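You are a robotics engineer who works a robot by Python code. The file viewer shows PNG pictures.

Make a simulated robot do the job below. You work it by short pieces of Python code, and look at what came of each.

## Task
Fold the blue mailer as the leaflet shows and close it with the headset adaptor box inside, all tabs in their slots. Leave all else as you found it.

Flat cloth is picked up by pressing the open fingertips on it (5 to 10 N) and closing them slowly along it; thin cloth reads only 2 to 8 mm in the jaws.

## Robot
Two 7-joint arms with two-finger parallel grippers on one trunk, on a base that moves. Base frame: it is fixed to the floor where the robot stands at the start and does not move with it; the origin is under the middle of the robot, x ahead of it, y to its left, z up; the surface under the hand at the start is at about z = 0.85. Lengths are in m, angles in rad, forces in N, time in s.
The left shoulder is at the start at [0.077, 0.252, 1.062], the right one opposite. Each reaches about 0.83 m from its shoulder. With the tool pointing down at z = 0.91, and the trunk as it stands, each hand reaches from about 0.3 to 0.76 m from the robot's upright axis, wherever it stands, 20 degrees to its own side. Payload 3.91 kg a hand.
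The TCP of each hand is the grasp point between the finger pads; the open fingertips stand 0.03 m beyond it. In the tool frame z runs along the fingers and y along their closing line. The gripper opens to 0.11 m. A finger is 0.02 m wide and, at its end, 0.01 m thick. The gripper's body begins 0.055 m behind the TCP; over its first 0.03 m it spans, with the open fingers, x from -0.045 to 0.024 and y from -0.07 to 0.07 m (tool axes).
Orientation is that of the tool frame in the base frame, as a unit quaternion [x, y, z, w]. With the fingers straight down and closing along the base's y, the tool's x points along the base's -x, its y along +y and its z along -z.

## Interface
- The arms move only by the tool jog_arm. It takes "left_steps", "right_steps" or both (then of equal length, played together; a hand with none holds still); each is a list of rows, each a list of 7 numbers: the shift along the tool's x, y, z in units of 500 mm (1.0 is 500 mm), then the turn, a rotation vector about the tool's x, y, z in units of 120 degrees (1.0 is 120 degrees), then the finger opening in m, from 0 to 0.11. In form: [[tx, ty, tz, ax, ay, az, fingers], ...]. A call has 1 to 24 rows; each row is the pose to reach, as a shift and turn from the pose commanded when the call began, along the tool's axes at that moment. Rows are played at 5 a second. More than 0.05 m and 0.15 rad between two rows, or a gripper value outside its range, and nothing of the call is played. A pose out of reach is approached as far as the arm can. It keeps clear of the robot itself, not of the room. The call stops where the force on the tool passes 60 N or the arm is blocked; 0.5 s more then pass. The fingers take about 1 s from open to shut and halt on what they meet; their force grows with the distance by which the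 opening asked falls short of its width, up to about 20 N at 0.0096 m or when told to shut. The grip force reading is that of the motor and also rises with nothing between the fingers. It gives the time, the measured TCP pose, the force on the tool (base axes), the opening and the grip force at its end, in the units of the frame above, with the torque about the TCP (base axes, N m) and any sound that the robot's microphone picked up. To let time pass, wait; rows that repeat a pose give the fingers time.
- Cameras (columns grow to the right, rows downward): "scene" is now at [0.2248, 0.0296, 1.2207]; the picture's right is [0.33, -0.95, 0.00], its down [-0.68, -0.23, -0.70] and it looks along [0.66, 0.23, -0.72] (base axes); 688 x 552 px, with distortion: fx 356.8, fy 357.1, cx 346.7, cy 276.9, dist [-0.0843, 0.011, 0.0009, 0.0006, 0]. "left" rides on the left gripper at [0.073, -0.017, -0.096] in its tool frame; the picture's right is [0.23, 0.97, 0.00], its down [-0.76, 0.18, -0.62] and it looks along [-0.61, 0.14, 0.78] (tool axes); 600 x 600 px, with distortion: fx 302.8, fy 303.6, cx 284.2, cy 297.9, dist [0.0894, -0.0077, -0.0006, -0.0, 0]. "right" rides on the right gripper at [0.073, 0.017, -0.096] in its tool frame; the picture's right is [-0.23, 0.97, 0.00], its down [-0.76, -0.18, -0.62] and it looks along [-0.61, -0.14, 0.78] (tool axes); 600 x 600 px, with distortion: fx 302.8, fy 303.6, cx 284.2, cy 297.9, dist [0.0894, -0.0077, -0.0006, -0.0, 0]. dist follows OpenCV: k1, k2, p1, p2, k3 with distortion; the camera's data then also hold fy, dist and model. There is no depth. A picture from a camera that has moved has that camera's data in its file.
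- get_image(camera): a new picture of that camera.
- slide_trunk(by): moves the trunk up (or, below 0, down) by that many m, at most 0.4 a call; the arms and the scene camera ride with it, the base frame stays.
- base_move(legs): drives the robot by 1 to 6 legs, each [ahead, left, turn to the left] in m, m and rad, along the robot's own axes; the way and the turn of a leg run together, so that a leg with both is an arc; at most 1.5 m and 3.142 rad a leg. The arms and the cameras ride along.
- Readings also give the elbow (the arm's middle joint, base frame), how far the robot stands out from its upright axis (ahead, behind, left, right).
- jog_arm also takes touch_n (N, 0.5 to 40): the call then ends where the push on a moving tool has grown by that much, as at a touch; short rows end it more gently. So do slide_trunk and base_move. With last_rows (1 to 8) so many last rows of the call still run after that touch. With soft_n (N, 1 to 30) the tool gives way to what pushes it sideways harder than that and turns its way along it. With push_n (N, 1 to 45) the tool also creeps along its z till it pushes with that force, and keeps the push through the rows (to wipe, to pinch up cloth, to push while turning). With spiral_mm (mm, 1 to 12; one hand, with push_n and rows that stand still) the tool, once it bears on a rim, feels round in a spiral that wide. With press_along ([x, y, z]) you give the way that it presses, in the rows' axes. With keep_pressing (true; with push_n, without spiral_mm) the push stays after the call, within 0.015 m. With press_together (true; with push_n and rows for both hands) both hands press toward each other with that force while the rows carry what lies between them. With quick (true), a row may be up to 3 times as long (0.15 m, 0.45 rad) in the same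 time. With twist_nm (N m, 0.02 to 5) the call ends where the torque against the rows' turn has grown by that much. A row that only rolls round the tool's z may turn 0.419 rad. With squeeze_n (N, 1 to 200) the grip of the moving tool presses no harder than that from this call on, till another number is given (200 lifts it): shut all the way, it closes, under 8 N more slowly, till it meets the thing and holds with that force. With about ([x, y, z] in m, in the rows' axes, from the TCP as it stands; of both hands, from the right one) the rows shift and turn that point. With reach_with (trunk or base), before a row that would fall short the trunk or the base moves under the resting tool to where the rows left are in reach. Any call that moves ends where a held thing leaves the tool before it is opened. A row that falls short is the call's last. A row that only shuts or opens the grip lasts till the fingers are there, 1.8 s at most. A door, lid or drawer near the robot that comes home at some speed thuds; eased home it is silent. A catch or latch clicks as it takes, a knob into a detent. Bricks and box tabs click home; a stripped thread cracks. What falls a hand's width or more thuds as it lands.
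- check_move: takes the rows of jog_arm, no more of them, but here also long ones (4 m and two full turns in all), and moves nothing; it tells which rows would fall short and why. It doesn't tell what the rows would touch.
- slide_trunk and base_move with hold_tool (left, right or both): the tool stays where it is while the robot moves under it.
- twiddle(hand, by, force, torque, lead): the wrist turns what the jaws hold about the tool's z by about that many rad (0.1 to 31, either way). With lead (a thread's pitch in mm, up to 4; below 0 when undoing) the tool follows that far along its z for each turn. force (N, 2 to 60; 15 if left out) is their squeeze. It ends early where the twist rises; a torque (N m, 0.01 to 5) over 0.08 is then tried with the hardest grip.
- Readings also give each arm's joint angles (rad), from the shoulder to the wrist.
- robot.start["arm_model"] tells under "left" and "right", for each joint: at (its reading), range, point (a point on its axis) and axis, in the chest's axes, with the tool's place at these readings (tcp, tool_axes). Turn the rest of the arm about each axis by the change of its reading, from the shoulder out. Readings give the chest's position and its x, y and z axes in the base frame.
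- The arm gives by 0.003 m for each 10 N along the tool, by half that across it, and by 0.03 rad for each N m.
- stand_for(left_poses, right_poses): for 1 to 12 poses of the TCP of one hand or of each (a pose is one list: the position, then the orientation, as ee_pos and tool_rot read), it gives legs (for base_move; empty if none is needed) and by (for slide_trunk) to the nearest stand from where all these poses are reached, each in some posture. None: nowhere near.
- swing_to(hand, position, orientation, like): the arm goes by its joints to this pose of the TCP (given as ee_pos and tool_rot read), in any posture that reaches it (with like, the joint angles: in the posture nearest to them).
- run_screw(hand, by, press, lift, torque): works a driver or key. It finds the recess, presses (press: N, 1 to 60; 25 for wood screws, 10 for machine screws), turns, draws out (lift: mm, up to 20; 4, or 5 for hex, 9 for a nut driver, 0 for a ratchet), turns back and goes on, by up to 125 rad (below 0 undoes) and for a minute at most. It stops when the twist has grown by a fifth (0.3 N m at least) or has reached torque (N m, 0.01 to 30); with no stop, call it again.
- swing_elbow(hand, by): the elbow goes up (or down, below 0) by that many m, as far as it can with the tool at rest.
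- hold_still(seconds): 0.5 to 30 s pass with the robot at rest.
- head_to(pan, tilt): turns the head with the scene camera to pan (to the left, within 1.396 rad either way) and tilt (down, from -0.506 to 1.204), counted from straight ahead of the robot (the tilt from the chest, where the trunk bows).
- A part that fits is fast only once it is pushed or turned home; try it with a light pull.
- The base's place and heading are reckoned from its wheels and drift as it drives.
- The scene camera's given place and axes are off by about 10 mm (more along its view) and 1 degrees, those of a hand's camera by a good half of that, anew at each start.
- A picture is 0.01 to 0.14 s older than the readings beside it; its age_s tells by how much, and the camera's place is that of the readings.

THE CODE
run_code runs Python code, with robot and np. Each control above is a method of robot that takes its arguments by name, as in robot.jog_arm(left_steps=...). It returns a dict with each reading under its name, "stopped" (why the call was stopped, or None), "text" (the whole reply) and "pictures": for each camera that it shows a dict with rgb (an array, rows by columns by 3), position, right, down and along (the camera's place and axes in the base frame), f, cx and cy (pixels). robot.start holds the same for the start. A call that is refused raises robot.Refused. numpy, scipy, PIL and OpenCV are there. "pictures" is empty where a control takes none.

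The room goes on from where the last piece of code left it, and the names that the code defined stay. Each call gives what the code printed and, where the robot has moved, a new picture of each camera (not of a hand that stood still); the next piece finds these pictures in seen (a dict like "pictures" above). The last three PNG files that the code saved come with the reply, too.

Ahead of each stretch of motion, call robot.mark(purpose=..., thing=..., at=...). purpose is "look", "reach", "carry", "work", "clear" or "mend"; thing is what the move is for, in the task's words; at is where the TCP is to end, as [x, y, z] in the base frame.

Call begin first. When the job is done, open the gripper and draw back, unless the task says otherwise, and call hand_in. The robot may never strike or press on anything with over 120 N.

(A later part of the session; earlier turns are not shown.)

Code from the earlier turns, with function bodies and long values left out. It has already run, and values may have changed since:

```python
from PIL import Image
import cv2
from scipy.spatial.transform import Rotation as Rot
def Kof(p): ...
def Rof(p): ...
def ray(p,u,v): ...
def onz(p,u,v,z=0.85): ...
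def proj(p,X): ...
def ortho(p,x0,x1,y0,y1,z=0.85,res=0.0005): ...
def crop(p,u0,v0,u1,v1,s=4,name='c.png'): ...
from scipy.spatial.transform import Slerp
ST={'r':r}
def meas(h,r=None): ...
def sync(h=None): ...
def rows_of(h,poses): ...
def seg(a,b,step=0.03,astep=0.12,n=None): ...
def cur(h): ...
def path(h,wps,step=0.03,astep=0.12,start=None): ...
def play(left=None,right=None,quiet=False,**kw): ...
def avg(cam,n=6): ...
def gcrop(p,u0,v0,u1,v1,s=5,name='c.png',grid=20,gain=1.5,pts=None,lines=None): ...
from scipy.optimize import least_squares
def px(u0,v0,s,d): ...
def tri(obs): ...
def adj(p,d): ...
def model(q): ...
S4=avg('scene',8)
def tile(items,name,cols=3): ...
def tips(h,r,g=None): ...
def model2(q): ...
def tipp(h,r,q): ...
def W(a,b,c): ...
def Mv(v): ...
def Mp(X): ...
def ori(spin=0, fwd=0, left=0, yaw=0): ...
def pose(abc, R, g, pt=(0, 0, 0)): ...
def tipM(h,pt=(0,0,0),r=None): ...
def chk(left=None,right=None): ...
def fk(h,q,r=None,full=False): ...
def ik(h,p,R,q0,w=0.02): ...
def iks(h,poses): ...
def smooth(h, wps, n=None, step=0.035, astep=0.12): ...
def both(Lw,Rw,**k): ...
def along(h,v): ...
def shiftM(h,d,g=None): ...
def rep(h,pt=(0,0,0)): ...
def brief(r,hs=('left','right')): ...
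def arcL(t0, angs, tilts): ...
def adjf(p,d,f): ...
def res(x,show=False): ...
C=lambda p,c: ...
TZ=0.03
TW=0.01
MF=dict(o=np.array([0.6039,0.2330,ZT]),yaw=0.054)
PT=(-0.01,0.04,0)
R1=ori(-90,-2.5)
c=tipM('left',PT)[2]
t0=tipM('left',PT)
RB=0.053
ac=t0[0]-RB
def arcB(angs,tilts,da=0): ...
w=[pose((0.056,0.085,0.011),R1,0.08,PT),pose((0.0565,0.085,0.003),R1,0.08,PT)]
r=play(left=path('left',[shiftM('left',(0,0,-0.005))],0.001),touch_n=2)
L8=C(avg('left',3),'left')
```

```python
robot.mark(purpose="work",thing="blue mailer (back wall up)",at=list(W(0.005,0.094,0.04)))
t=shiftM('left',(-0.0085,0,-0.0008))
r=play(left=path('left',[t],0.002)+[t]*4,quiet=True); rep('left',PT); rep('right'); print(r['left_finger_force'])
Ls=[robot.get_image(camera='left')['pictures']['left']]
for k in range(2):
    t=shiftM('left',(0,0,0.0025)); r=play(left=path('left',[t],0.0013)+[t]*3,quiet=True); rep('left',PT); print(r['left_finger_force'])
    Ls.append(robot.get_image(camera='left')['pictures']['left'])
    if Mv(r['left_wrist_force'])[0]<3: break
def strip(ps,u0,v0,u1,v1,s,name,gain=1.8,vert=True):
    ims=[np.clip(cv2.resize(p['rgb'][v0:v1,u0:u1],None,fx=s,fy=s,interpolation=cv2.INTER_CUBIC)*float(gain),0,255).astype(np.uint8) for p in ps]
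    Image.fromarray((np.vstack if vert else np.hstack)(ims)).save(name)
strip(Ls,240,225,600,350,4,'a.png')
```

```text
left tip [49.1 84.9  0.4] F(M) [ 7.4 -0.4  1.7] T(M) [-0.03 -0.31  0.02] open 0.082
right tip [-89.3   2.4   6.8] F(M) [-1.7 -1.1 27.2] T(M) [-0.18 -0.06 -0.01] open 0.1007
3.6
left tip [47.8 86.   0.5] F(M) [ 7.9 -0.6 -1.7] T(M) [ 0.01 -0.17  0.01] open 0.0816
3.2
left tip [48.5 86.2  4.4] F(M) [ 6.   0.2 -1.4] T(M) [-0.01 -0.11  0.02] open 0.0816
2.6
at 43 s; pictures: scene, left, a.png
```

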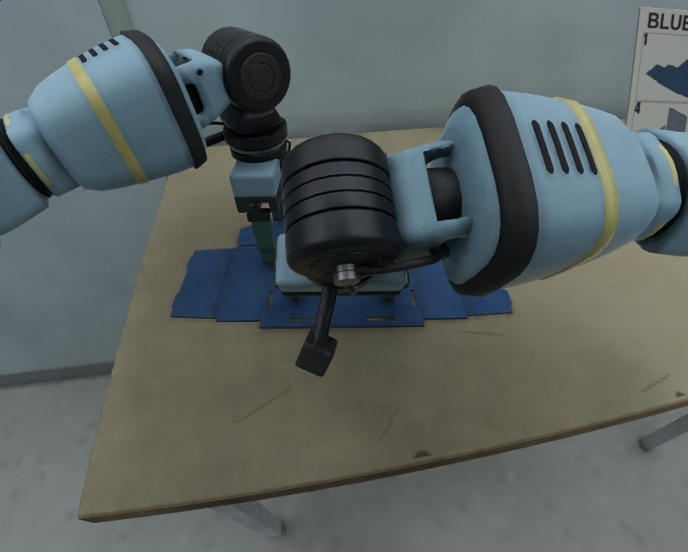

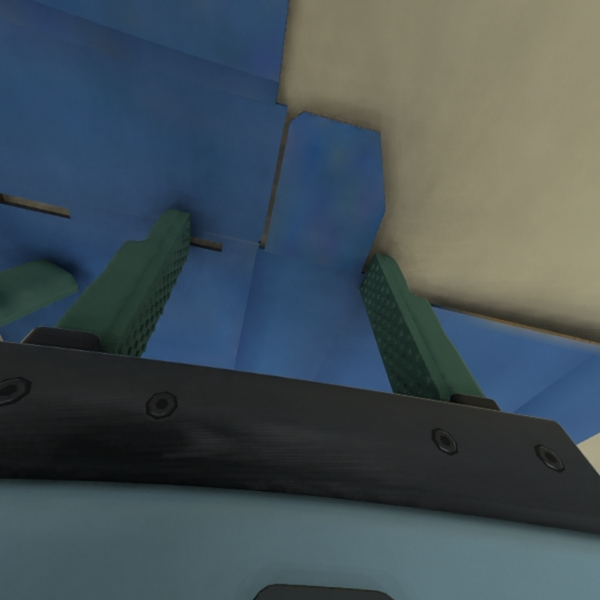

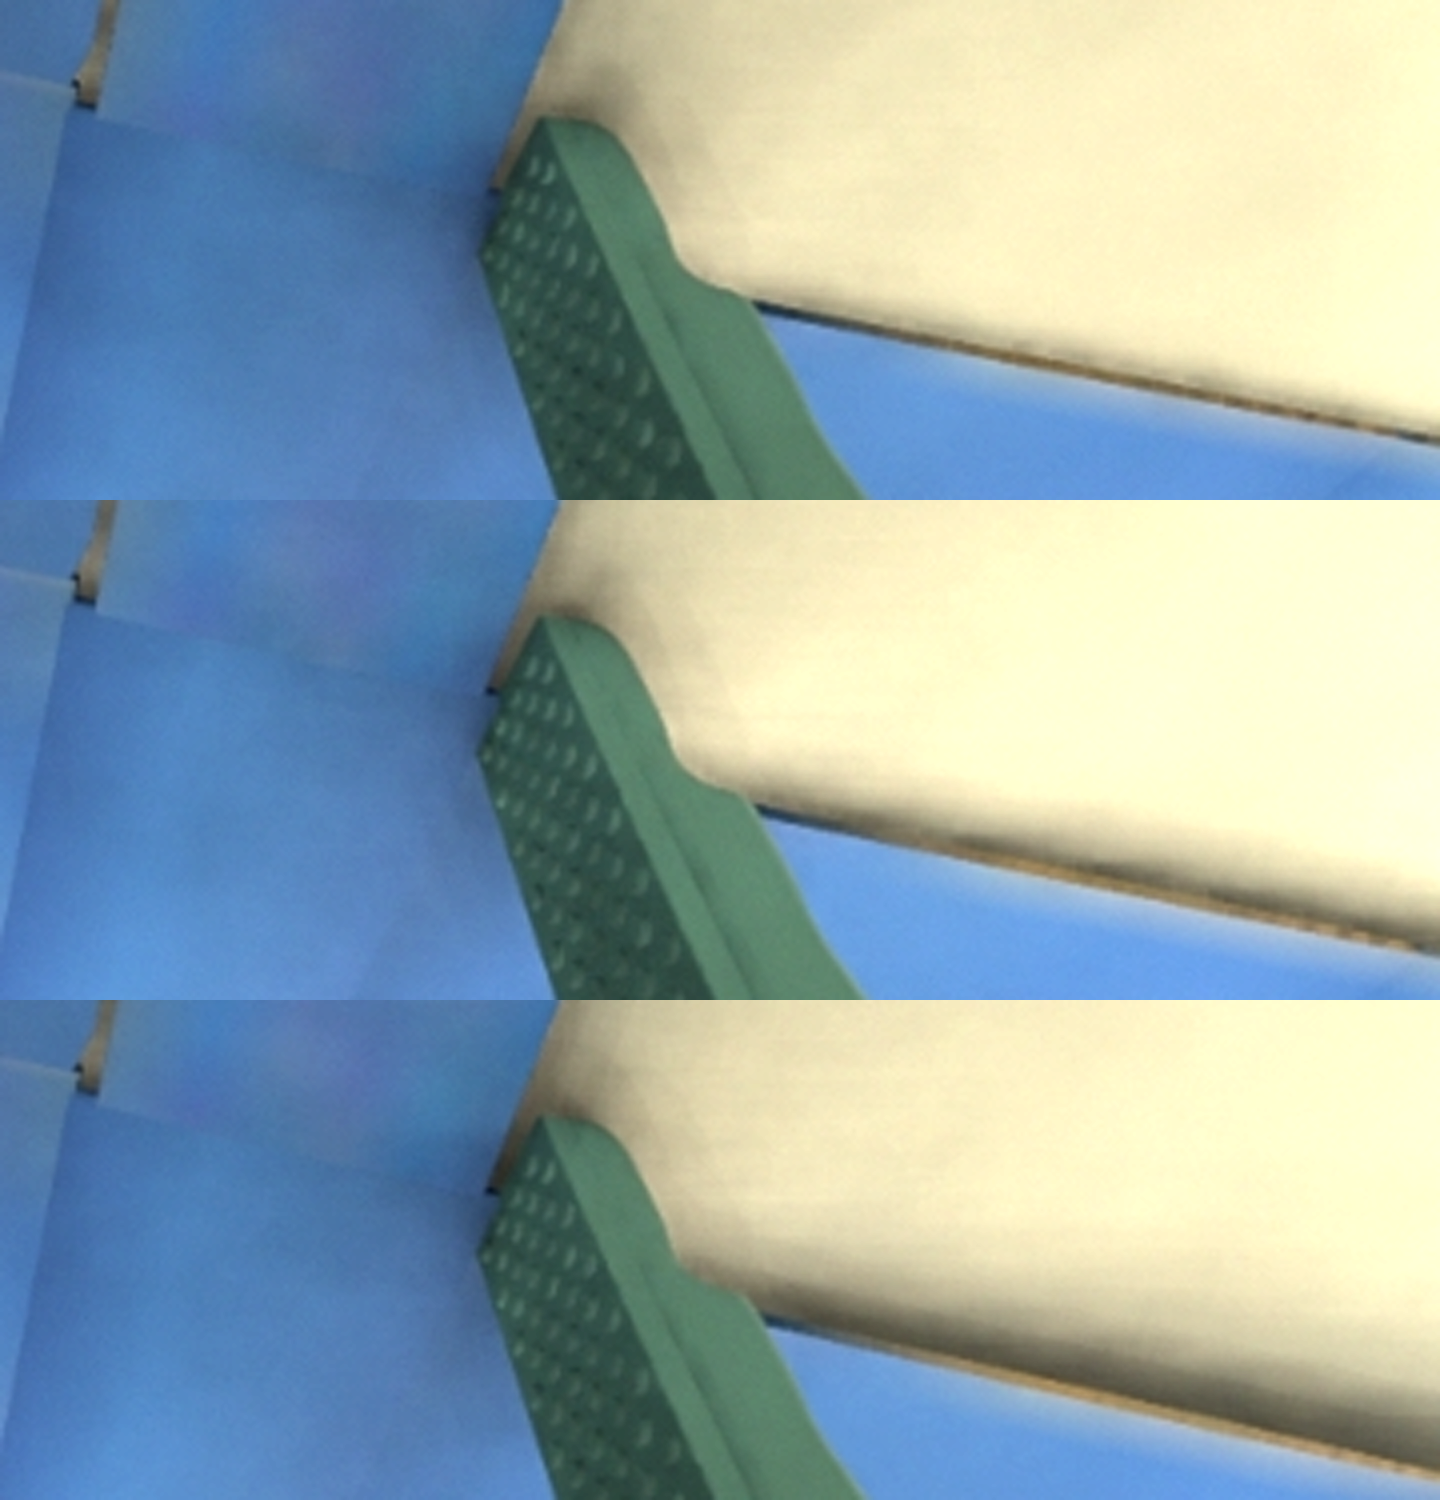

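```python
th=np.degrees(np.arcsin((tipM('left',PT)[2]-0.0004)/RB))
def arcstep(th0,th1,dr,n=3,R=None):
    p,R0_,g=cur('left'); out=[]; R=R or R0_
    piv=p+R0_.apply(np.array(PT)+[0,0,TZ]); sl=Slerp([0,1],Rot.concatenate([R0_,R]))
    for k in range(1,n+1):
        t=np.radians(th0+(th1-th0)*k/n); rr=RB+dr*min(1,k/(n-1) if n>1 else 1)
        d=np.array([rr*np.cos(t)-RB*np.cos(np.radians(th0)),0,rr*np.sin(t)-RB*np.sin(np.radians(th0))]); Rk=sl(k/n)
        out.append((piv+Rot.from_euler('z',MF['yaw']).apply(d)-Rk.apply(np.array(PT)+[0,0,TZ]),Rk,g))
    return out
def frt(th):
    F=Mv(ST['r']['left_wrist_force']); t=np.radians(th); return F[0]*np.cos(t)+F[2]*np.sin(t), -F[0]*np.sin(t)+F[2]*np.cos(t)
for th1 in (11,20,32):
    Fr,Ft=frt(th); dr=-np.clip((8.5-Fr)/2600,-0.001,0.0012)
    w=arcstep(th,th1,dr,3); r=play(left=w+[w[-1]],quiet=True); th=th1; rep('left',PT); print(th,np.round(frt(th),1))
    if frt(th)[0]<2.5: break
```

```text
left tip [47.4 87.7  9.5] F(M) [ 8.8  1.1 -2.9] T(M) [ 0.03 -0.2   0.09] open 0.0823
11 [ 8.1 -4.5]
left tip [41.3 85.3 18. ] F(M) [-0.1  1.   0.2] T(M) [ 0.02 -0.   -0.02] open 0.08
20 [-0.1  0.2]
at 46 s; pictures: scene, left
```

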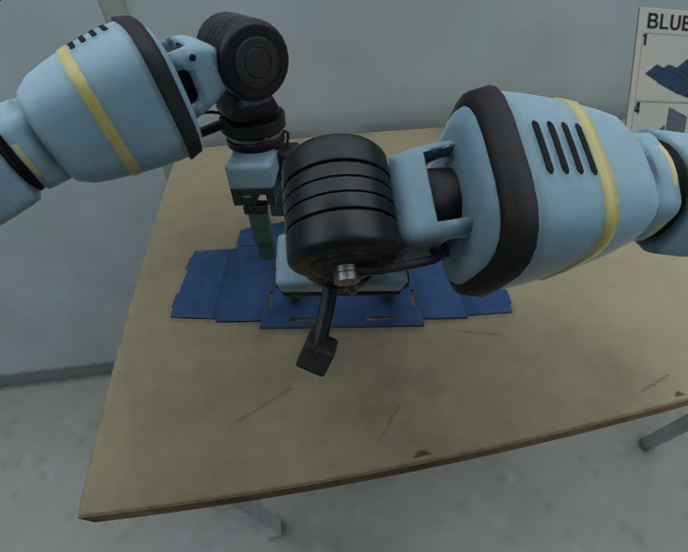

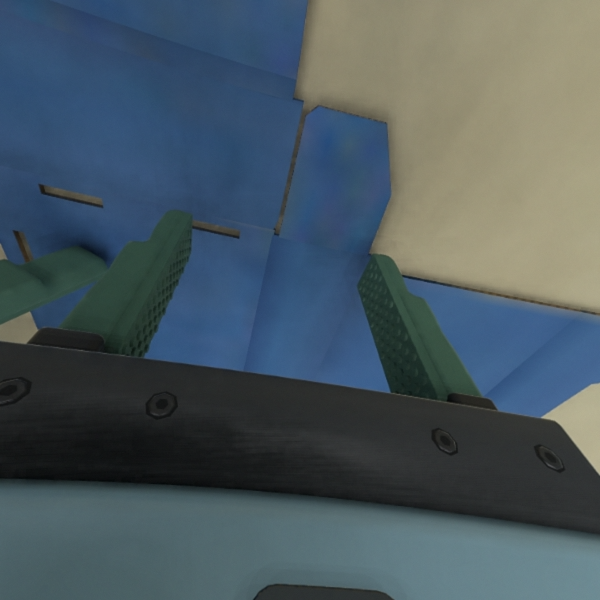

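```python
def edgefit(p,segs,rng=6,n_per=0.004):
    # segs: list of (A,B,inward) in base frame -> list of (seg index, t, pixel) of the blue boundary
    im=p['rgb'].astype(np.float32); bl=cv2.GaussianBlur((im[...,2]-im[...,0])/(im.mean(2).mean()),(0,0),0.6); gr=im[...,1]-(im[...,0]+im[...,2])/2
    out=[]
    for i,(A,B,inw) in enumerate(segs):
        n=max(2,int(np.linalg.norm(B-A)/n_per)); 
        for t in (np.arange(n)+0.5)/n*0.8+0.1:
            X=A+(B-A)*t
            if (X-p['position'])@p['along']<0.03: continue
            u=proj(p,[X,X+(B-A)*0.01,X+inw*0.001]); d=u[1]-u[0]; d/=np.linalg.norm(d); nn=np.array([-d[1],d[0]]); nn*=np.sign(nn@(u[2]-u[0]))
            s=np.arange(-rng-3,rng+3.01,0.25); P=(u[0]+s[:,None]*nn).astype(np.float32)
            if P.min()<1 or P[:,0].max()>im.shape[1]-2 or P[:,1].max()>im.shape[0]-2: continue
            v=cv2.remap(bl,P[None,:,0],P[None,:,1],cv2.INTER_LINEAR)[0]
            hi=v[-10:].mean()
            if hi<0.3 or v.min()>-0.05: continue
            k=np.where(v<hi*0.45)[0]
            if len(k)==0 or k[-1]>=len(s)-10: continue
            k=k[-1]; ss=s[k]+0.25*(hi*0.45-v[k])/(v[k+1]-v[k]); out.append((i,t,u[0]+ss*nn,nn))
    return out
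CT=0.0025
def flatsegs(which):
    S=[]
    for s in (1,-1):
        t='L' if s>0 else 'R'
        E={'front':[((-0.1348,0,CT),(-0.1348,s*0.094,CT),(1,0,0)),((-0.1348,s*0.0942,CT),(-0.1243,s*0.0942,CT),(0,-s,0))],
           'wing'+t:[((-0.1243,s*0.10,CT),(-0.1243,s*0.147,CT),(1,0,0)),((-0.1209,s*0.1473,CT),(-0.1175,s*0.2041,CT),(1,0,0)),((-0.0029,s*0.1473,CT),(-0.0059,s*0.2041,CT),(-1,0,0)),((-0.082,s*0.2041,CT),(-0.042,s*0.2041,CT),(0,-s,0))],
           'ear'+t:[((0.0067,s*0.147,CT),(0.0348,s*0.147,CT),(0,-s,0)),((0.0348,s*0.147,CT),(0.0493,s*0.1229,CT),(-1,-s*0.6,0)),((0.0493,s*0.1229,CT),(0.0493,s*0.092,CT),(-1,0,0))],
           'lid':[((0.055,s*0.0814,CT),(0.225,s*0.0814,CT),(0,-s,0))]}
        for k in E:
            if k in which: S+=E[k]
    return [tuple(np.array(x,float) for x in e) for e in S]
def fitMF(pics,segs,rngs=(8,4,3),setit=True):
    x=np.zeros(3)
    def Wx(v,x): return MF['o']+[x[0],x[1],0]+Rot.from_euler('z',MF['yaw']+x[2]).apply(v)
    for rng in rngs:
        obs=[(p,edgefit(p,[(Wx(A,x),Wx(B,x),Rot.from_euler('z',MF['yaw']).apply(n)) for A,B,n in segs],rng)) for p in pics]
        def f(x):
            e=[]
            for p,o in obs:
                if not o: continue
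                uv=proj(p,Wx(np.array([segs[i][0]+(segs[i][1]-segs[i][0])*t for i,t,_,_ in o]),x)); e+=list(((uv-np.array([q[2] for q in o]))*np.array([q[3] for q in o])).sum(1))
            return np.r_[e,x/np.array([0.02,0.02,0.1])]
        s=least_squares(f,x,loss='soft_l1',f_scale=0.7,x_scale=0.001); x=s.x
    print('n',[len(o) for p,o in obs],'rms',np.sqrt(np.mean(s.fun**2)).round(2),'shift mm',np.round(Mv([x[0],x[1],0])[:2]*1000,1),'yaw',round(x[2],4))
    if setit: MF['o']=MF['o']+[x[0],x[1],0]; MF['yaw']+=x[2]
robot.mark(purpose="mend",thing="blue mailer (hold its base down)",at=list(pose((-0.10,0.035,0.003),ori(0,25),0.1,(TW,0,0))[0]))
sync('right')
r=play(right=smooth('right',[shiftM('right',(0,0,0.018)),shiftM('right',(0,0.033,0.016),0.105)],n=6)); sync('right')
t=pose((-0.10,0.035,-0.002),ori(0,25),0.105,(TW,0,0))
r=play(right=path('right',[t],0.003),touch_n=3)
r=play(right=[cur('right')]*4,push_n=38,press_along=along('right',(0,0,-1)),keep_pressing=True); sync('right'); rep('right',(TW,0,0))
L9=C(avg('left',3),'left'); R9=C(avg('right',3),'right'); S9=C(avg('scene',3),'scene')
al=flatsegs(['front','wingL','wingR','earL','earR','lid'])
for p in (S9,R9): fitMF([p],al,setit=False)
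fitMF([L9],al); print(MF)
```

```text
right tip mm [-89.4  33.2   8.7] err [  2.9  -1.6 -13.7] aerr [ 0.     0.016 -0.   ] F [-0.5  0.  -0.6] T [ 0.01 -0.    0.  ] open 0.1053 gf 0.1
  t 47.2 []
right tip mm [-91.5  35.1   6.7] err [-0.4  0.1  4.5] aerr [-0.001  0.003  0.005] F [0.  0.4 0.4] T [ 0.01 -0.03  0.04] open 0.1053 gf 0.1
  t 48.3 ["stopped in row 3 (right hand): the force on the tool changed by as much as was asked; the commanded pose now lies on the row's line, as far along as the tool got"]
right tip mm [-89.9  33.4   6.6] err [ 0.9 -1.6 -0.4] aerr [-0.005 -0.025  0.001] F [ 0.  -1.2 35.8] T [-0.4  -0.19  0.04] open 0.1049 gf 0.1
  t 49.4 []
right tip [-98.8  33.4   2.2] F(M) [ 0.  -1.2 35.8] T(M) [-0.4  -0.19  0.04] open 0.1049
n [117] rms 0.38 shift mm [-1.5  2.6] yaw 0.0151
n [92] rms 0.72 shift mm [-0.1  3.4] yaw 0.0151
n [71] rms 0.86 shift mm [-3.4  2. ] yaw 0.0107
{'o': array([0.6004, 0.2348, 0.85  ]), 'yaw': np.float64(0.0646839007223187)}
at 49 s; pictures: scene, right
```

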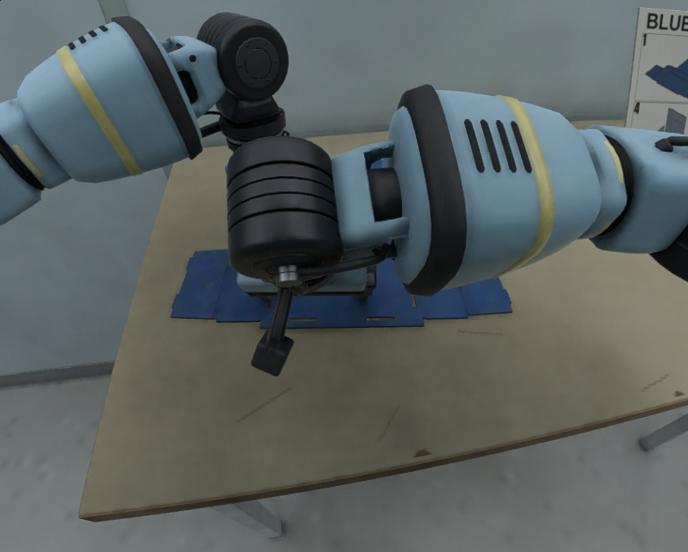

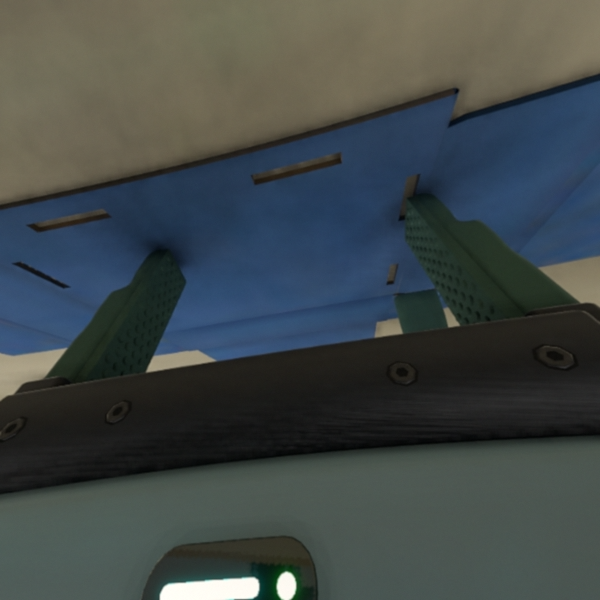

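```python
R1=ori(-90,-2.8)
robot.mark(purpose="mend",thing="blue mailer (back wall's shoulder)",at=list(W(0.018,0.094,0.03)))
sync('left')
w=[pose((0.059,0.0838,0.012),R1,0.08,PT),pose((0.059,0.0838,0.005),R1,0.08,PT)]
r=play(left=smooth('left',w,n=6)); rep('left',PT)
e=np.array([0.0575,0.0836,0.005])-tipM('left',PT)
r=play(left=path('left',[shiftM('left',(e[0],e[1],-0.001)),shiftM('left',(e[0],e[1],-0.008))],0.001),touch_n=2); rep('left',PT)
L8=C(avg('left',3),'left'); gcrop(L8,320,235,440,315,8,'a.png',pts=[W(0.0531,0.0814,0.0025),W(0.0531,0.0903,0.0025)])
```

```text
left tip mm [17.8 93.6  8.1] err [-1.2 -0.3  1.2] aerr [ 0.004  0.002 -0.001] F [0.1 0.9 1. ] T [-0.01 -0.04  0.  ] open 0.08 gf 0.0
  t 51.0 []
left tip [57.8 83.6  6.1] F(M) [0.1 0.9 1. ] T(M) [-0.01 -0.04  0.  ] open 0.08
left tip mm [18.7 92.6  6.2] err [-0.1 -1.3  7.3] aerr [ 0.004  0.002 -0.001] F [-0.1  0.8  0. ] T [-0.04  0.02  0.04] open 0.08 gf 0.1
  t 52.7 ["stopped in row 6 (left hand): the force on the tool changed by as much as was asked; the commanded pose now lies on the row's line, as far along as the tool got"]
left tip [58.6 82.6  4.2] F(M) [-0.1  0.8  0. ] T(M) [-0.04  0.02  0.04] open 0.08
at 53 s; pictures: scene, left, a.png
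```

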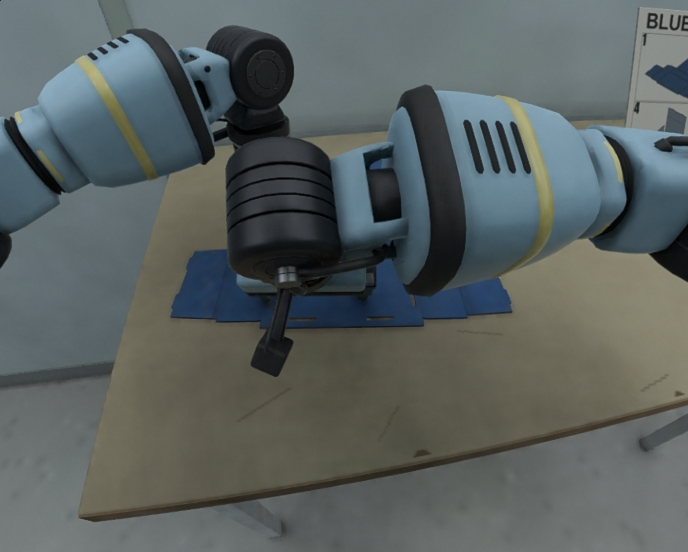

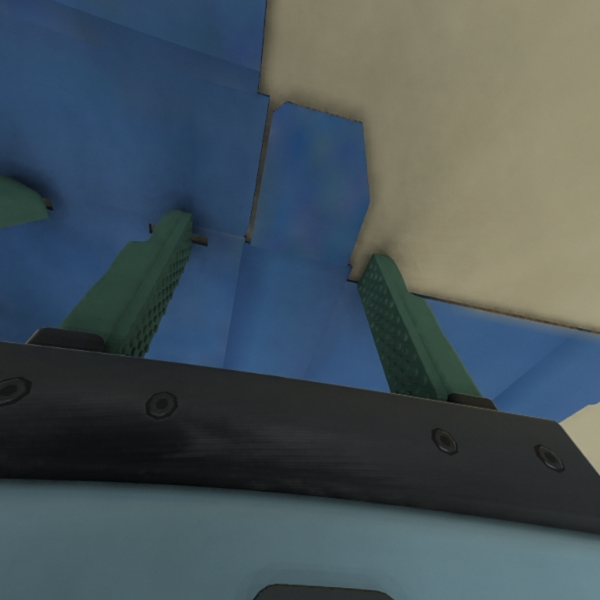

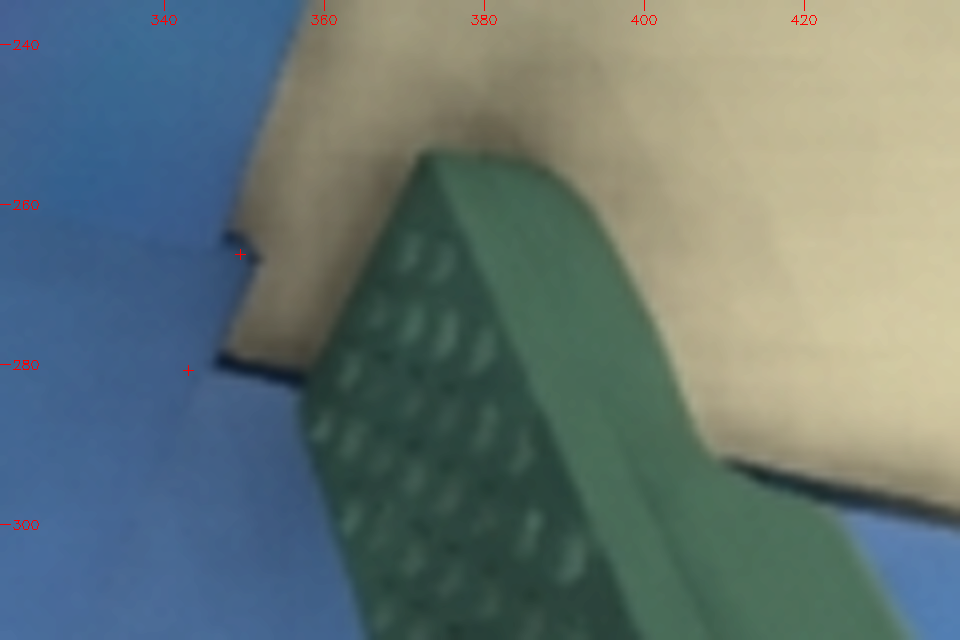

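```python
r=play(left=path('left',[shiftM('left',(0,0.0025,0.0003)),shiftM('left',(-0.001,0.0025,-0.007))],0.001),touch_n=2); rep('left',PT)
tp=tipM('left',PT)
if tp[2]<0.0014:
    robot.mark(purpose="work",thing="blue mailer (back wall up)",at=list(W(-0.01,0.094,0.07)))
    t=shiftM('left',(0.0542-tp[0]-0.005,0,-0.0006-max(0,tp[2]-0.0005)))
    r=play(left=path('left',[t],0.002)+[t]*2,quiet=True); rep('left',PT); print(r['left_finger_force'])
L8=C(avg('left',3),'left'); gcrop(L8,320,235,440,315,8,'a.png')
```

```text
left tip mm [18.8 96.4  2. ] err [1.  1.3 2.8] aerr [-0.    -0.003 -0.   ] F [ 0.1 -1.1  1.6] T [-0.03 -0.06 -0.03] open 0.08 gf 0.6
  t 54.8 ["stopped in row 8 (left hand): the force on the tool changed by as much as was asked; the commanded pose now lies on the row's line, as far along as the tool got"]
left tip [58.7 86.4  0.1] F(M) [ 0.1 -1.1  1.6] T(M) [-0.03 -0.06 -0.03] open 0.08
left tip [51.3 87.6  0.4] F(M) [8.4 0.3 1.4] T(M) [ 0.03 -0.31  0.11] open 0.0818
3.8
at 56 s; pictures: scene, left, a.png
```

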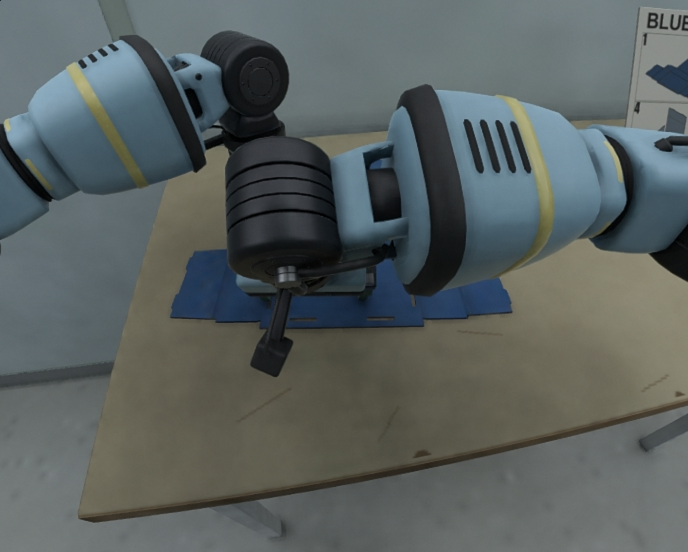

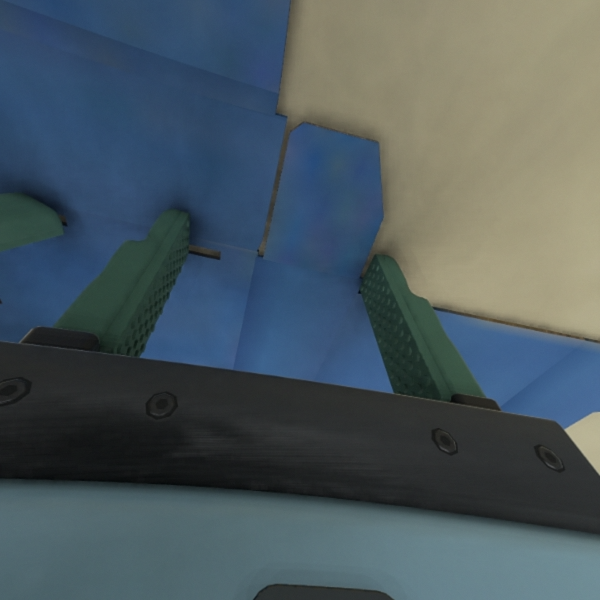

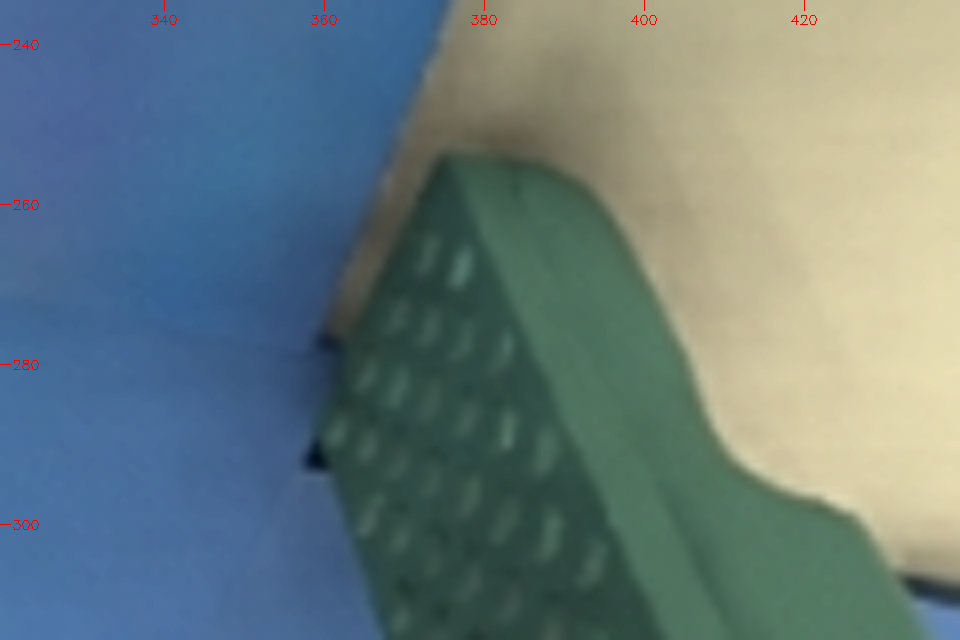

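```python
th=0.
for th1,N in ((6,15),(13,19),(21,20),(30,20)):
    Fr,Ft=frt(th); dr=-np.clip((N-Fr)/2000,-0.0015,0.0035)
    w=arcstep(th,th1,dr,3)
    if th==0: w=[(p+Rot.from_euler('z',MF['yaw']).apply([0,-0.001,0.0006]),R,g) for p,R,g in w]
    r=play(left=w+[w[-1]],quiet=True); th=th1; rep('left',PT); print(th,np.round(frt(th),1),np.round(Mv(r['right_wrist_force']),1))
    if frt(th)[0]<4: break
```

```text
left tip [49.3 87.1  6.3] F(M) [13.9  0.4 -0.6] T(M) [ 0.03 -0.42  0.11] open 0.0842
6 [13.7 -2. ] [-1.8 -3.5 38.9]
left tip [41.2 84.8 10.3] F(M) [-0.9 -0.8  0.1] T(M) [-0.   -0.03 -0.01] open 0.0806
13 [-0.8  0.3] [-1.4 -3.8 38.9]
at 59 s; pictures: scene, left
```

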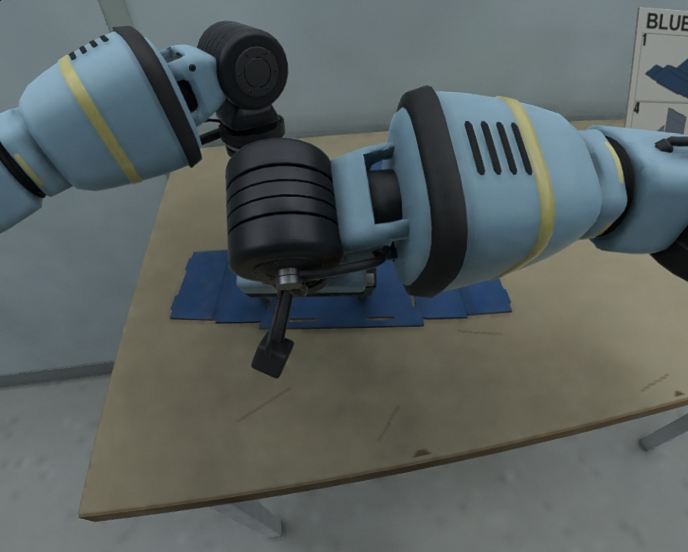

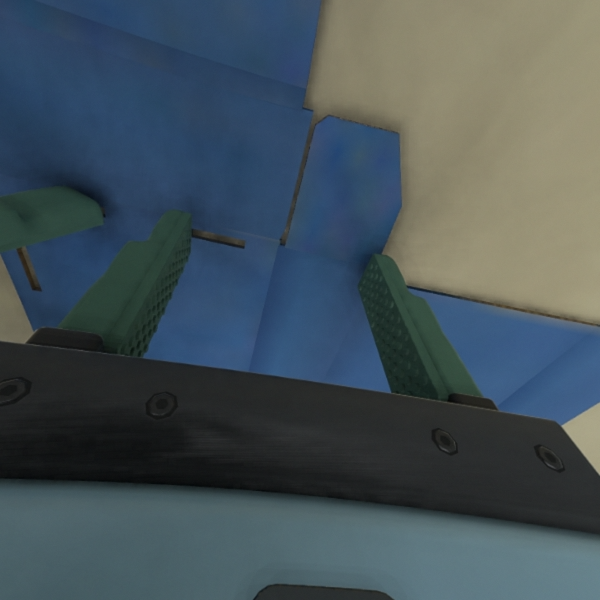

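```python
S4c=C(S4,'scene')
gcrop(S4c,60,380,688,540,2,'a.png')
def scan_edge(p,us,v0f):
    im=p['rgb'].astype(float).mean(2); out=[]
    for u in us:
        v0=int(v0f(u)); col=im[v0-8:v0+8,u]; d=np.diff(col); k=np.argmin(d); 
        kk=np.arange(max(k-1,0),min(k+2,len(d))); w=np.clip(-d[kk],0,None); out.append((u,v0-8+(kk*w).sum()/w.sum()+0.5))
    return out
pe=scan_edge(S4c,range(100,680,40),lambda u:np.interp(u,[80,250,400,550,688],[518,495,468,435,402]))
E=np.array([onz(S4c,u,v,0.85) for u,v in pe]); k=np.polyfit(E[:,1],E[:,0],1); print(k,np.round((np.polyval(k,E[:,1])-E[:,0])*1000,1))
TYAW=-np.arctan(k[0]); print('table yaw',TYAW)
print('corner',onz(S4c,79,518),Mp(onz(S4c,79,518)),'far left',Mp(onz(S4c,176,150)),'edge at b=0',Mp([np.polyval(k,0.215),0.215,0.85]))
TE=k
bx=px(335,150,8,dict(A=(962,160),B=(1143,95),Cc=(1543,362),D=(1357,441),Ab=(935,265),Db=(1315,545),Cb=(1505,463)))
for h in (0.026,0.028,0.030):
    print(h,[np.round(onz(S4c,*bx[k],0.85+h)[:2],4) for k in 'A B Cc D'.split()])
print([np.round(onz(S4c,*bx[k],0.85)[:2],4) for k in 'Ab Cb Db'.split()])
print(ST['r']['robot x, y, heading'],Mp([*ST['r']['robot x, y, heading'][:2],0.85]))
```

```text
[-0.2246  0.3594] [-0.3 -0.2 -0.1  0.1  0.1  0.1  0.2  0.3  0.3  0.2  0.3  0.3 -2.1  0.4  0.4]
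table yaw 0.22094900647918517
corner [0.2621 0.4389 0.85  ] [-0.3244  0.2256  0.    ] far left [0.2832 0.3228 0.    ] edge at b=0 [-0.29  -0.001  0.   ]
0.026 [array([0.7686, 0.0578]), array([0.7977, 0.0144]), array([ 0.7059, -0.0449]), array([ 0.6778, -0.0014])]
0.028 [array([0.7653, 0.0588]), array([0.7942, 0.0156]), array([ 0.703 , -0.0433]), array([ 0.675 , -0.0001])]
0.03 [array([0.762 , 0.0597]), array([0.7907, 0.0168]), array([ 0.7001, -0.0417]), array([0.6723, 0.0012])]
[array([0.7694, 0.058 ]), array([ 0.7084, -0.0473]), array([ 0.6796, -0.0019])]
[0.0103, 0.192, 0.066] [-0.5917 -0.0045  0.    ]
at 59 s; pictures: a.png
```

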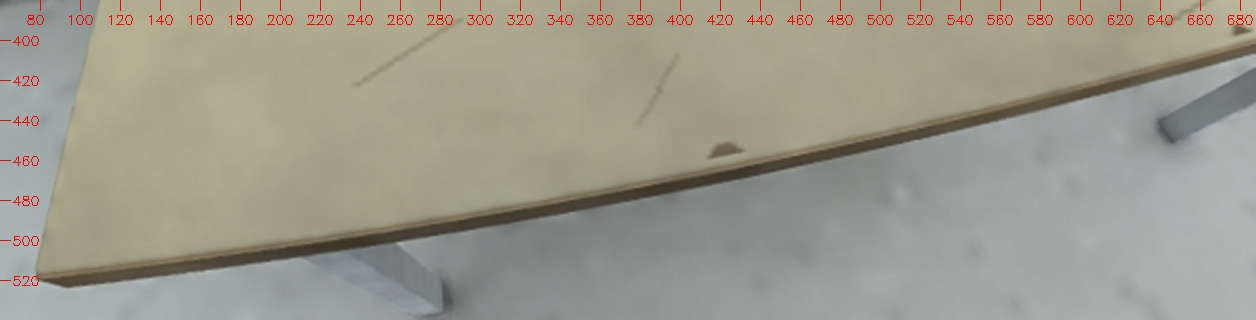

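```python
MFs=dict(MF); hd=0.066
MF=dict(o=np.array([0.0103+0.53*np.cos(hd),0.192+0.53*np.sin(hd),0.85]),yaw=hd)
def side(s,tilt,yaw=0): return ori(90*s,0,-s*tilt,s*yaw)   # hand on side s (+1 left), camera on top, pointing inward; yaw>0 turns it forward
for h,s in (('left',1),('right',-1)):
    print(h)
    P=[pose((0.05,s*0.2,0.08),side(s,30),0),pose((0.11,s*0.11,0.015),side(s,60),0),pose((0.11,s*0.06,0.015),side(s,60),0),pose((0.08,s*0.06,0.08),side(s,60),0),pose((-0.04,s*0.06,0.10),side(s,60),0),
       pose((0.02,s*0.135,0.03),side(s,60),0),pose((-0.05,s*0.09,0.03),side(s,60),0),pose((-0.11,s*0.19,-0.015),side(s,60,45),0),pose((-0.07,s*0.10,0.05),side(s,60),0),pose((-0.07,s*0.06,0.05),side(s,10),0),pose((-0.05,s*0.02,0.003),side(s,40,30),0),pose((-0.11,0,0.003),ori(0,25),0)]
    iks(h,P)
    print(' ',); chk(**{h:P})
MF=MFs
```

```text
left
[ 2.21  0.82 -1.51  1.5   2.02 -1.36  2.23] 0.0 0.0 elbow [0.3  0.69 1.08]
[ 1.83  0.61 -1.29  1.14  2.29 -1.15  1.83] 0.0 0.0 elbow [0.34 0.64 0.98]
[ 1.85  0.53 -1.31  1.15  2.26 -1.07  1.89] 0.0 0.0 elbow [0.35 0.61 0.98]
[ 1.94  0.63 -1.31  1.37  2.25 -1.04  2.07] 0.0 0.0 elbow [0.34 0.64 1.01]
[ 1.95  0.89 -1.35  1.94  2.15 -0.83  2.36] 0.0 0.0 elbow [0.28 0.71 1.03]
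[ 1.79  0.9  -1.3   1.63  2.28 -1.    1.97] 0.0 0.0 elbow [0.27 0.71 0.99]
[ 1.79  0.97 -1.36  1.95  2.15 -0.79  2.18] 0.0 0.0 elbow [0.25 0.72 1.  ]
[ 0.34  0.77  0.02  2.51  1.02 -0.99  3.  ] 0.0045 0.018 elbow [0.03 0.68 0.82]
[ 1.08  0.51 -0.27  2.04  1.61 -1.54  2.48] 0.0 0.0 elbow [0.23 0.62 0.82]
[ 1.71  0.34 -0.89  1.92  1.36 -2.01  2.95] 0.0 0.0 elbow [0.37 0.56 0.95]
[ 1.07  0.1  -0.45  2.17  0.69 -1.85  3.  ] 0.0 0.0 elbow [0.25 0.48 0.78]
[ 1.8   0.18 -1.32  2.16  0.93 -2.01  1.73] 0.0 0.0 elbow [0.38 0.5  0.96]
 
left hand would fall short: row 8, 9, 10, 11, 12 (row 8: joint 4 at its end (1 is at the shoulder); short by 0.033 m and 1.344 rad; the last pose is in reach with the trunk moved by 0.15 m; with reach_with the robot looks for a place from which the rows are in reach)
right
[ 2.02  0.81 -1.22  1.51 -1.26  1.49 -0.86] 0.0 0.0 elbow [ 0.37 -0.26  1.04]
[ 1.71  0.58 -1.04  1.15 -1.04  1.24 -1.24] 0.0 0.0 elbow [ 0.39 -0.19  0.95]
[ 1.72  0.51 -1.07  1.17 -1.08  1.17 -1.17] 0.0 0.0 elbow [ 0.4  -0.17  0.95]
[ 1.79  0.6  -1.06  1.39 -1.08  1.15 -0.98] 0.0 0.0 elbow [ 0.39 -0.2   0.98]
[ 1.73  0.86 -1.05  1.94 -1.15  0.97 -0.68] 0.0 0.0 elbow [ 0.35 -0.27  0.98]
[ 1.59  0.87 -1.01  1.64 -1.03  1.11 -1.07] 0.0 0.0 elbow [ 0.33 -0.27  0.95]
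[ 1.55  0.94 -1.05  1.96 -1.14  0.93 -0.87] 0.0 0.0 elbow [ 0.31 -0.29  0.95]
[ 0.32  0.77  0.05  2.51 -2.11  0.99 -0.16] 0.005 0.02 elbow [ 0.09 -0.29  0.82]
[ 1.07  0.52 -0.25  2.04 -1.53  1.54 -0.66] 0.0 0.0 elbow [ 0.28 -0.2   0.82]
[ 1.71  0.36 -0.89  1.93 -1.77  2.01 -0.18] 0.0 0.0 elbow [ 0.41 -0.13  0.95]
[ 1.29  0.43 -0.74  2.18 -2.22  1.55  0.15] 0.0 0.0 elbow [ 0.34 -0.16  0.84]
[ 1.91  0.22 -1.41  2.17 -2.13  1.91 -1.34] 0.0 0.0 elbow [ 0.43 -0.07  0.99]
 
every row is in reach
at 59 s; pictures: scene
```

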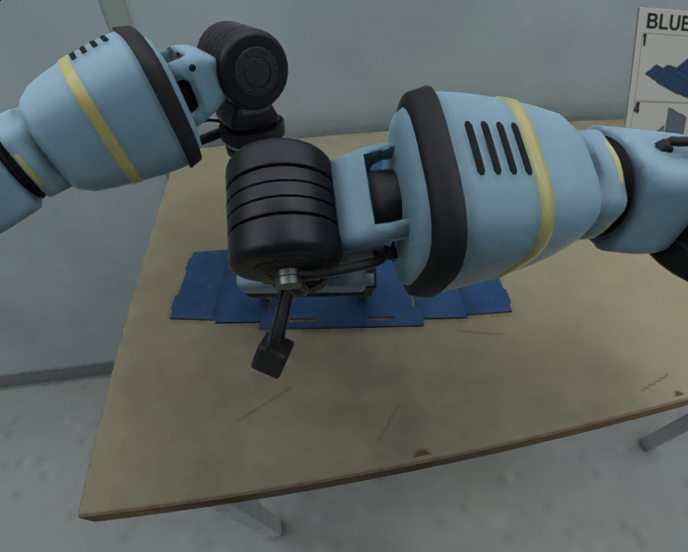

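```python
sync('left')
w=[pose((0.04,0.14,0.06),ori(-70,0,-5),0.05),pose((0.07,0.19,0.085),ori(10,0,-25),0.0),pose((0.10,0.17,0.075),side(1,55),0)]
robot.mark(purpose="reach",thing="blue mailer (under its lid)",at=list(w[-1][0]))
pl=smooth('left',w,astep=0.125); print(len(pl)); chk(left=w)
r=play(left=pl)
robot.mark(purpose="carry",thing="blue mailer (to the table's front edge)",at=[0.33,0.21,0.885])
r=play(right=[cur('right')]*5,push_n=6,press_along=along('right',(0,0,-1)),keep_pressing=True); sync('right')
S10=C(avg('scene',3),'scene'); R10=C(avg('right',3),'right')
fitMF([R10],al,setit=False); fitMF([S10],al); print(MF,ST['r']['robot x, y, heading'])
```

```text
31
every row is in reach
left tip mm [ 67.5 188.2  83.1] err [-0.1  1.8 -0.2] aerr [-0.001 -0.002  0.002] F [ 0.1 -0.2  0.7] T [ 0.01 -0.   -0.02] open 0.0034 gf 0.0
  t 63.1 []
left tip mm [ 99.9 168.9  75.9] err [-0.2 -1.1  0.9] aerr [0.001 0.001 0.005] F [0.4 0.3 0.3] T [-0.04 -0.01  0.03] open 0.0 gf 15.9
  t 66.6 []
right tip mm [-86.9  33.6   6.7] err [-0.2  1.1  0.3] aerr [ 0.005  0.018 -0.001] F [-1.6  1.7  4.9] T [-0.1  -0.02  0.08] open 0.1049 gf 0.1
  t 67.7 []
n [94] rms 0.69 shift mm [3.  2.2] yaw 0.0118
n [120] rms 0.38 shift mm [1.2 1.5] yaw 0.0091
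{'o': array([0.6016, 0.2363, 0.85  ]), 'yaw': np.float64(0.07383270561499197)} [0.0104, 0.1921, 0.066]
at 68 s; pictures: scene, left
```

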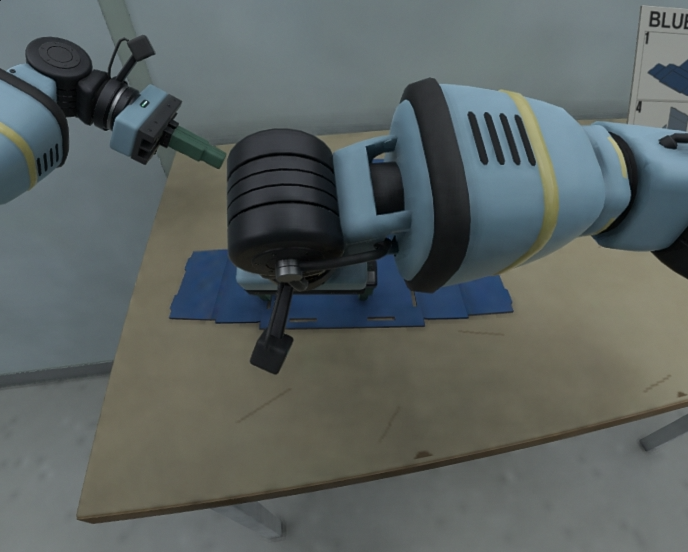

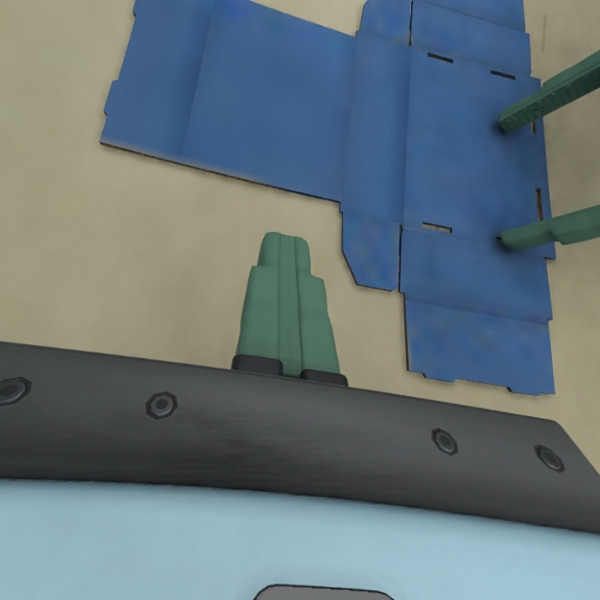

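```python
def R2(a): return np.array([[np.cos(a),-np.sin(a)],[np.sin(a),np.cos(a)]])
def leg_to(pose0,pose1):
    d=R2(-pose0[2])@(np.array(pose1[:2])-pose0[:2]); w=pose1[2]-pose0[2]
    V=np.eye(2) if abs(w)<1e-6 else np.array([[np.sin(w),-(1-np.cos(w))],[1-np.cos(w),np.sin(w)]])/w
    return [float(x) for x in (*np.linalg.solve(V,d),w)]
rb=np.array(ST['r']['robot x, y, heading']); rel=R2(-rb[2])@(MF['o'][:2]-rb[:2]); dy=MF['yaw']-rb[2]
o1=R2(TYAW)@[0.472,0.11]; h1=TYAW-dy; p1=o1-R2(h1)@rel
leg=leg_to(rb,[*p1,h1]); print(leg)
r=robot.base_move(legs=[leg]); ST['r']=r; sync()
rb1=np.array(r['robot x, y, heading']); MF=dict(o=np.r_[rb1[:2]+R2(rb1[2])@rel,0.85],yaw=rb1[2]+dy); brief(r); print(rb1,MF)
```

```text
[-0.16649424924330034, -0.0895460578469382, 0.1471163008641932]
left tip mm [102.5 162.5  73.7] err [0. 0. 0.] aerr [0. 0. 0.] F [ 0.2 -0.   0.4] T [ 0.01 -0.   -0.01] open 0.0 gf 16.5
right tip mm [-87.   26.8   6.6] err [0. 0. 0.] aerr [0. 0. 0.] F [-2.2  0.2  7.8] T [-0.37  0.01 -0.11] open 0.1051 gf 0.1
  t 69.6 []
[-0.1442  0.0837  0.211 ] {'o': array([0.4344, 0.2129, 0.85  ]), 'yaw': np.float64(0.21883270561499196)}
at 70 s; pictures: scene, right, left
```

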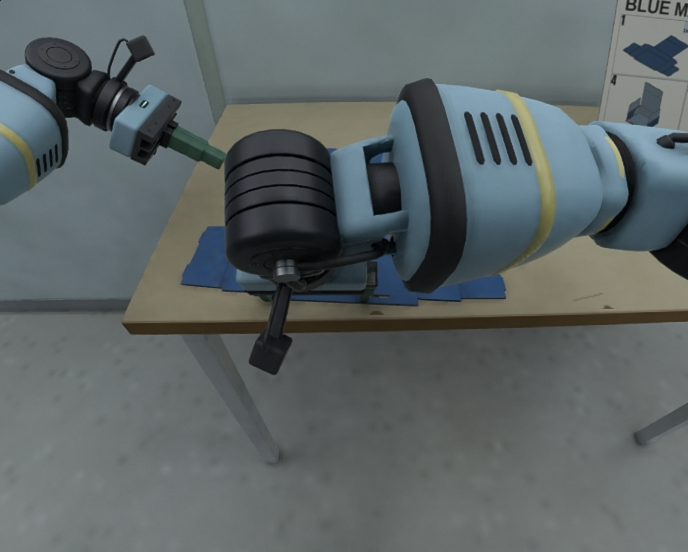

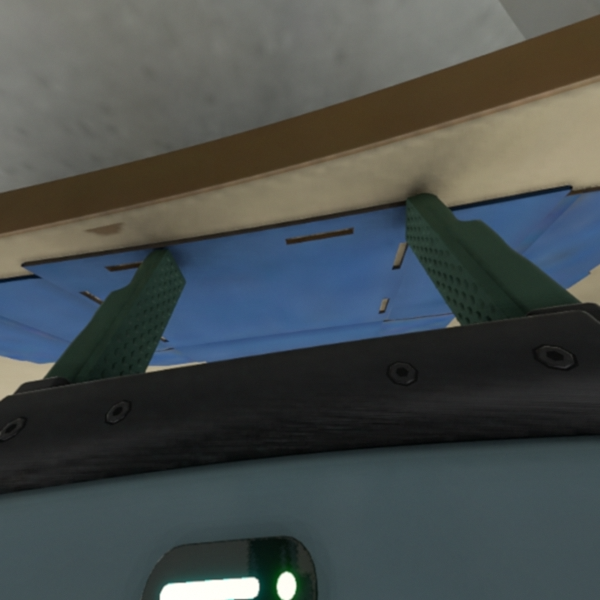

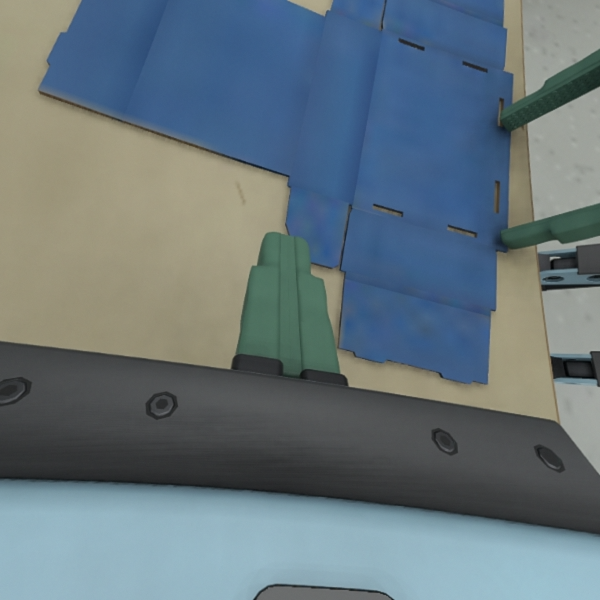

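```python
L11=C(avg('left',3),'left'); R11=C(avg('right',3),'right'); S11=C(avg('scene',3),'scene')
A=onz(L11,39,92,0.8525); B=onz(L11,487,383,0.8525)  # L_lF, L_fNO
la=np.array([0.2255,0.0814]); lb=np.array([-0.1175,0.2041])
yw=np.arctan2(*(A-B)[1::-1])-np.arctan2(*(la-lb)[::-1]); MF=dict(o=np.r_[B[:2]-R2(yw)@lb,0.85],yaw=yw); print(MF,np.linalg.norm(A-B),np.linalg.norm(la-lb))
fitMF([L11],al); fitMF([R11],al,setit=False); fitMF([S11],al,setit=False); print(MF)
pe=scan_edge(S11,[140,180,220,320,350,420,470,520,570,640,680],lambda u:np.interp(u,[125,688],[323,311]))
E=np.array([onz(S11,u,v,0.85) for u,v in pe]); TE=np.polyfit(E[:,1],E[:,0],1); print(TE,np.round((np.polyval(TE,E[:,1])-E[:,0])*1000,1)); TYAW=-np.arctan(TE[0])
print('edge in M',Mp(E[0]),Mp(E[-1]),'TYAW',TYAW, 'n edge',TE[1]*np.cos(TYAW))
for uv in ((521,20),(531,160),(548,330)): print((R2(-TYAW)@onz(L11,*uv,0.85)[:2]))
for uv in ((20,232),(300,167),(580,88)): print((R2(-TYAW)@onz(R11,*uv,0.85)[:2]))
print('origin n,t',R2(-TYAW)@MF['o'][:2],'robot',R2(-TYAW)@rb1[:2]); rep('right',(TW,0,0))
```

```text
{'o': array([0.4719, 0.2093, 0.85  ]), 'yaw': np.float64(0.1415802618713165)} 0.3604685278608925 0.36428600027999974
n [152] rms 1.37 shift mm [ 0.9 -0.6] yaw 0.0047
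n [75] rms 0.93 shift mm [1.4 3.3] yaw -0.0047
n [88] rms 0.34 shift mm [ 0.5 -1. ] yaw -0.009
{'o': array([0.4729, 0.2088, 0.85  ]), 'yaw': np.float64(0.1462773265413657)}
[-0.2202  0.3564] [ 0.  -0.  -0.1  0.1 -0.   0.2 -0.3  0.1  0.3 -0.3  0.1]
edge in M [-0.1756  0.2336  0.    ] [-0.1289 -0.4297  0.    ] TYAW 0.21670079279718735 n edge 0.3480238956012832
[ 0.3537 -0.0447]
[0.3495 0.1141]
[0.3484 0.2681]
[0.3493 0.0356]
[0.3495 0.1546]
[0.3504 0.2398]
origin n,t [0.5067 0.1023] robot [-0.1228  0.1127]
right tip [-135.3   29.6    2.4] F(M) [-2.2  0.   7.8] T(M) [-0.37 -0.02 -0.11] open 0.1051
at 70 s; pictures: none, as the robot has not moved
```

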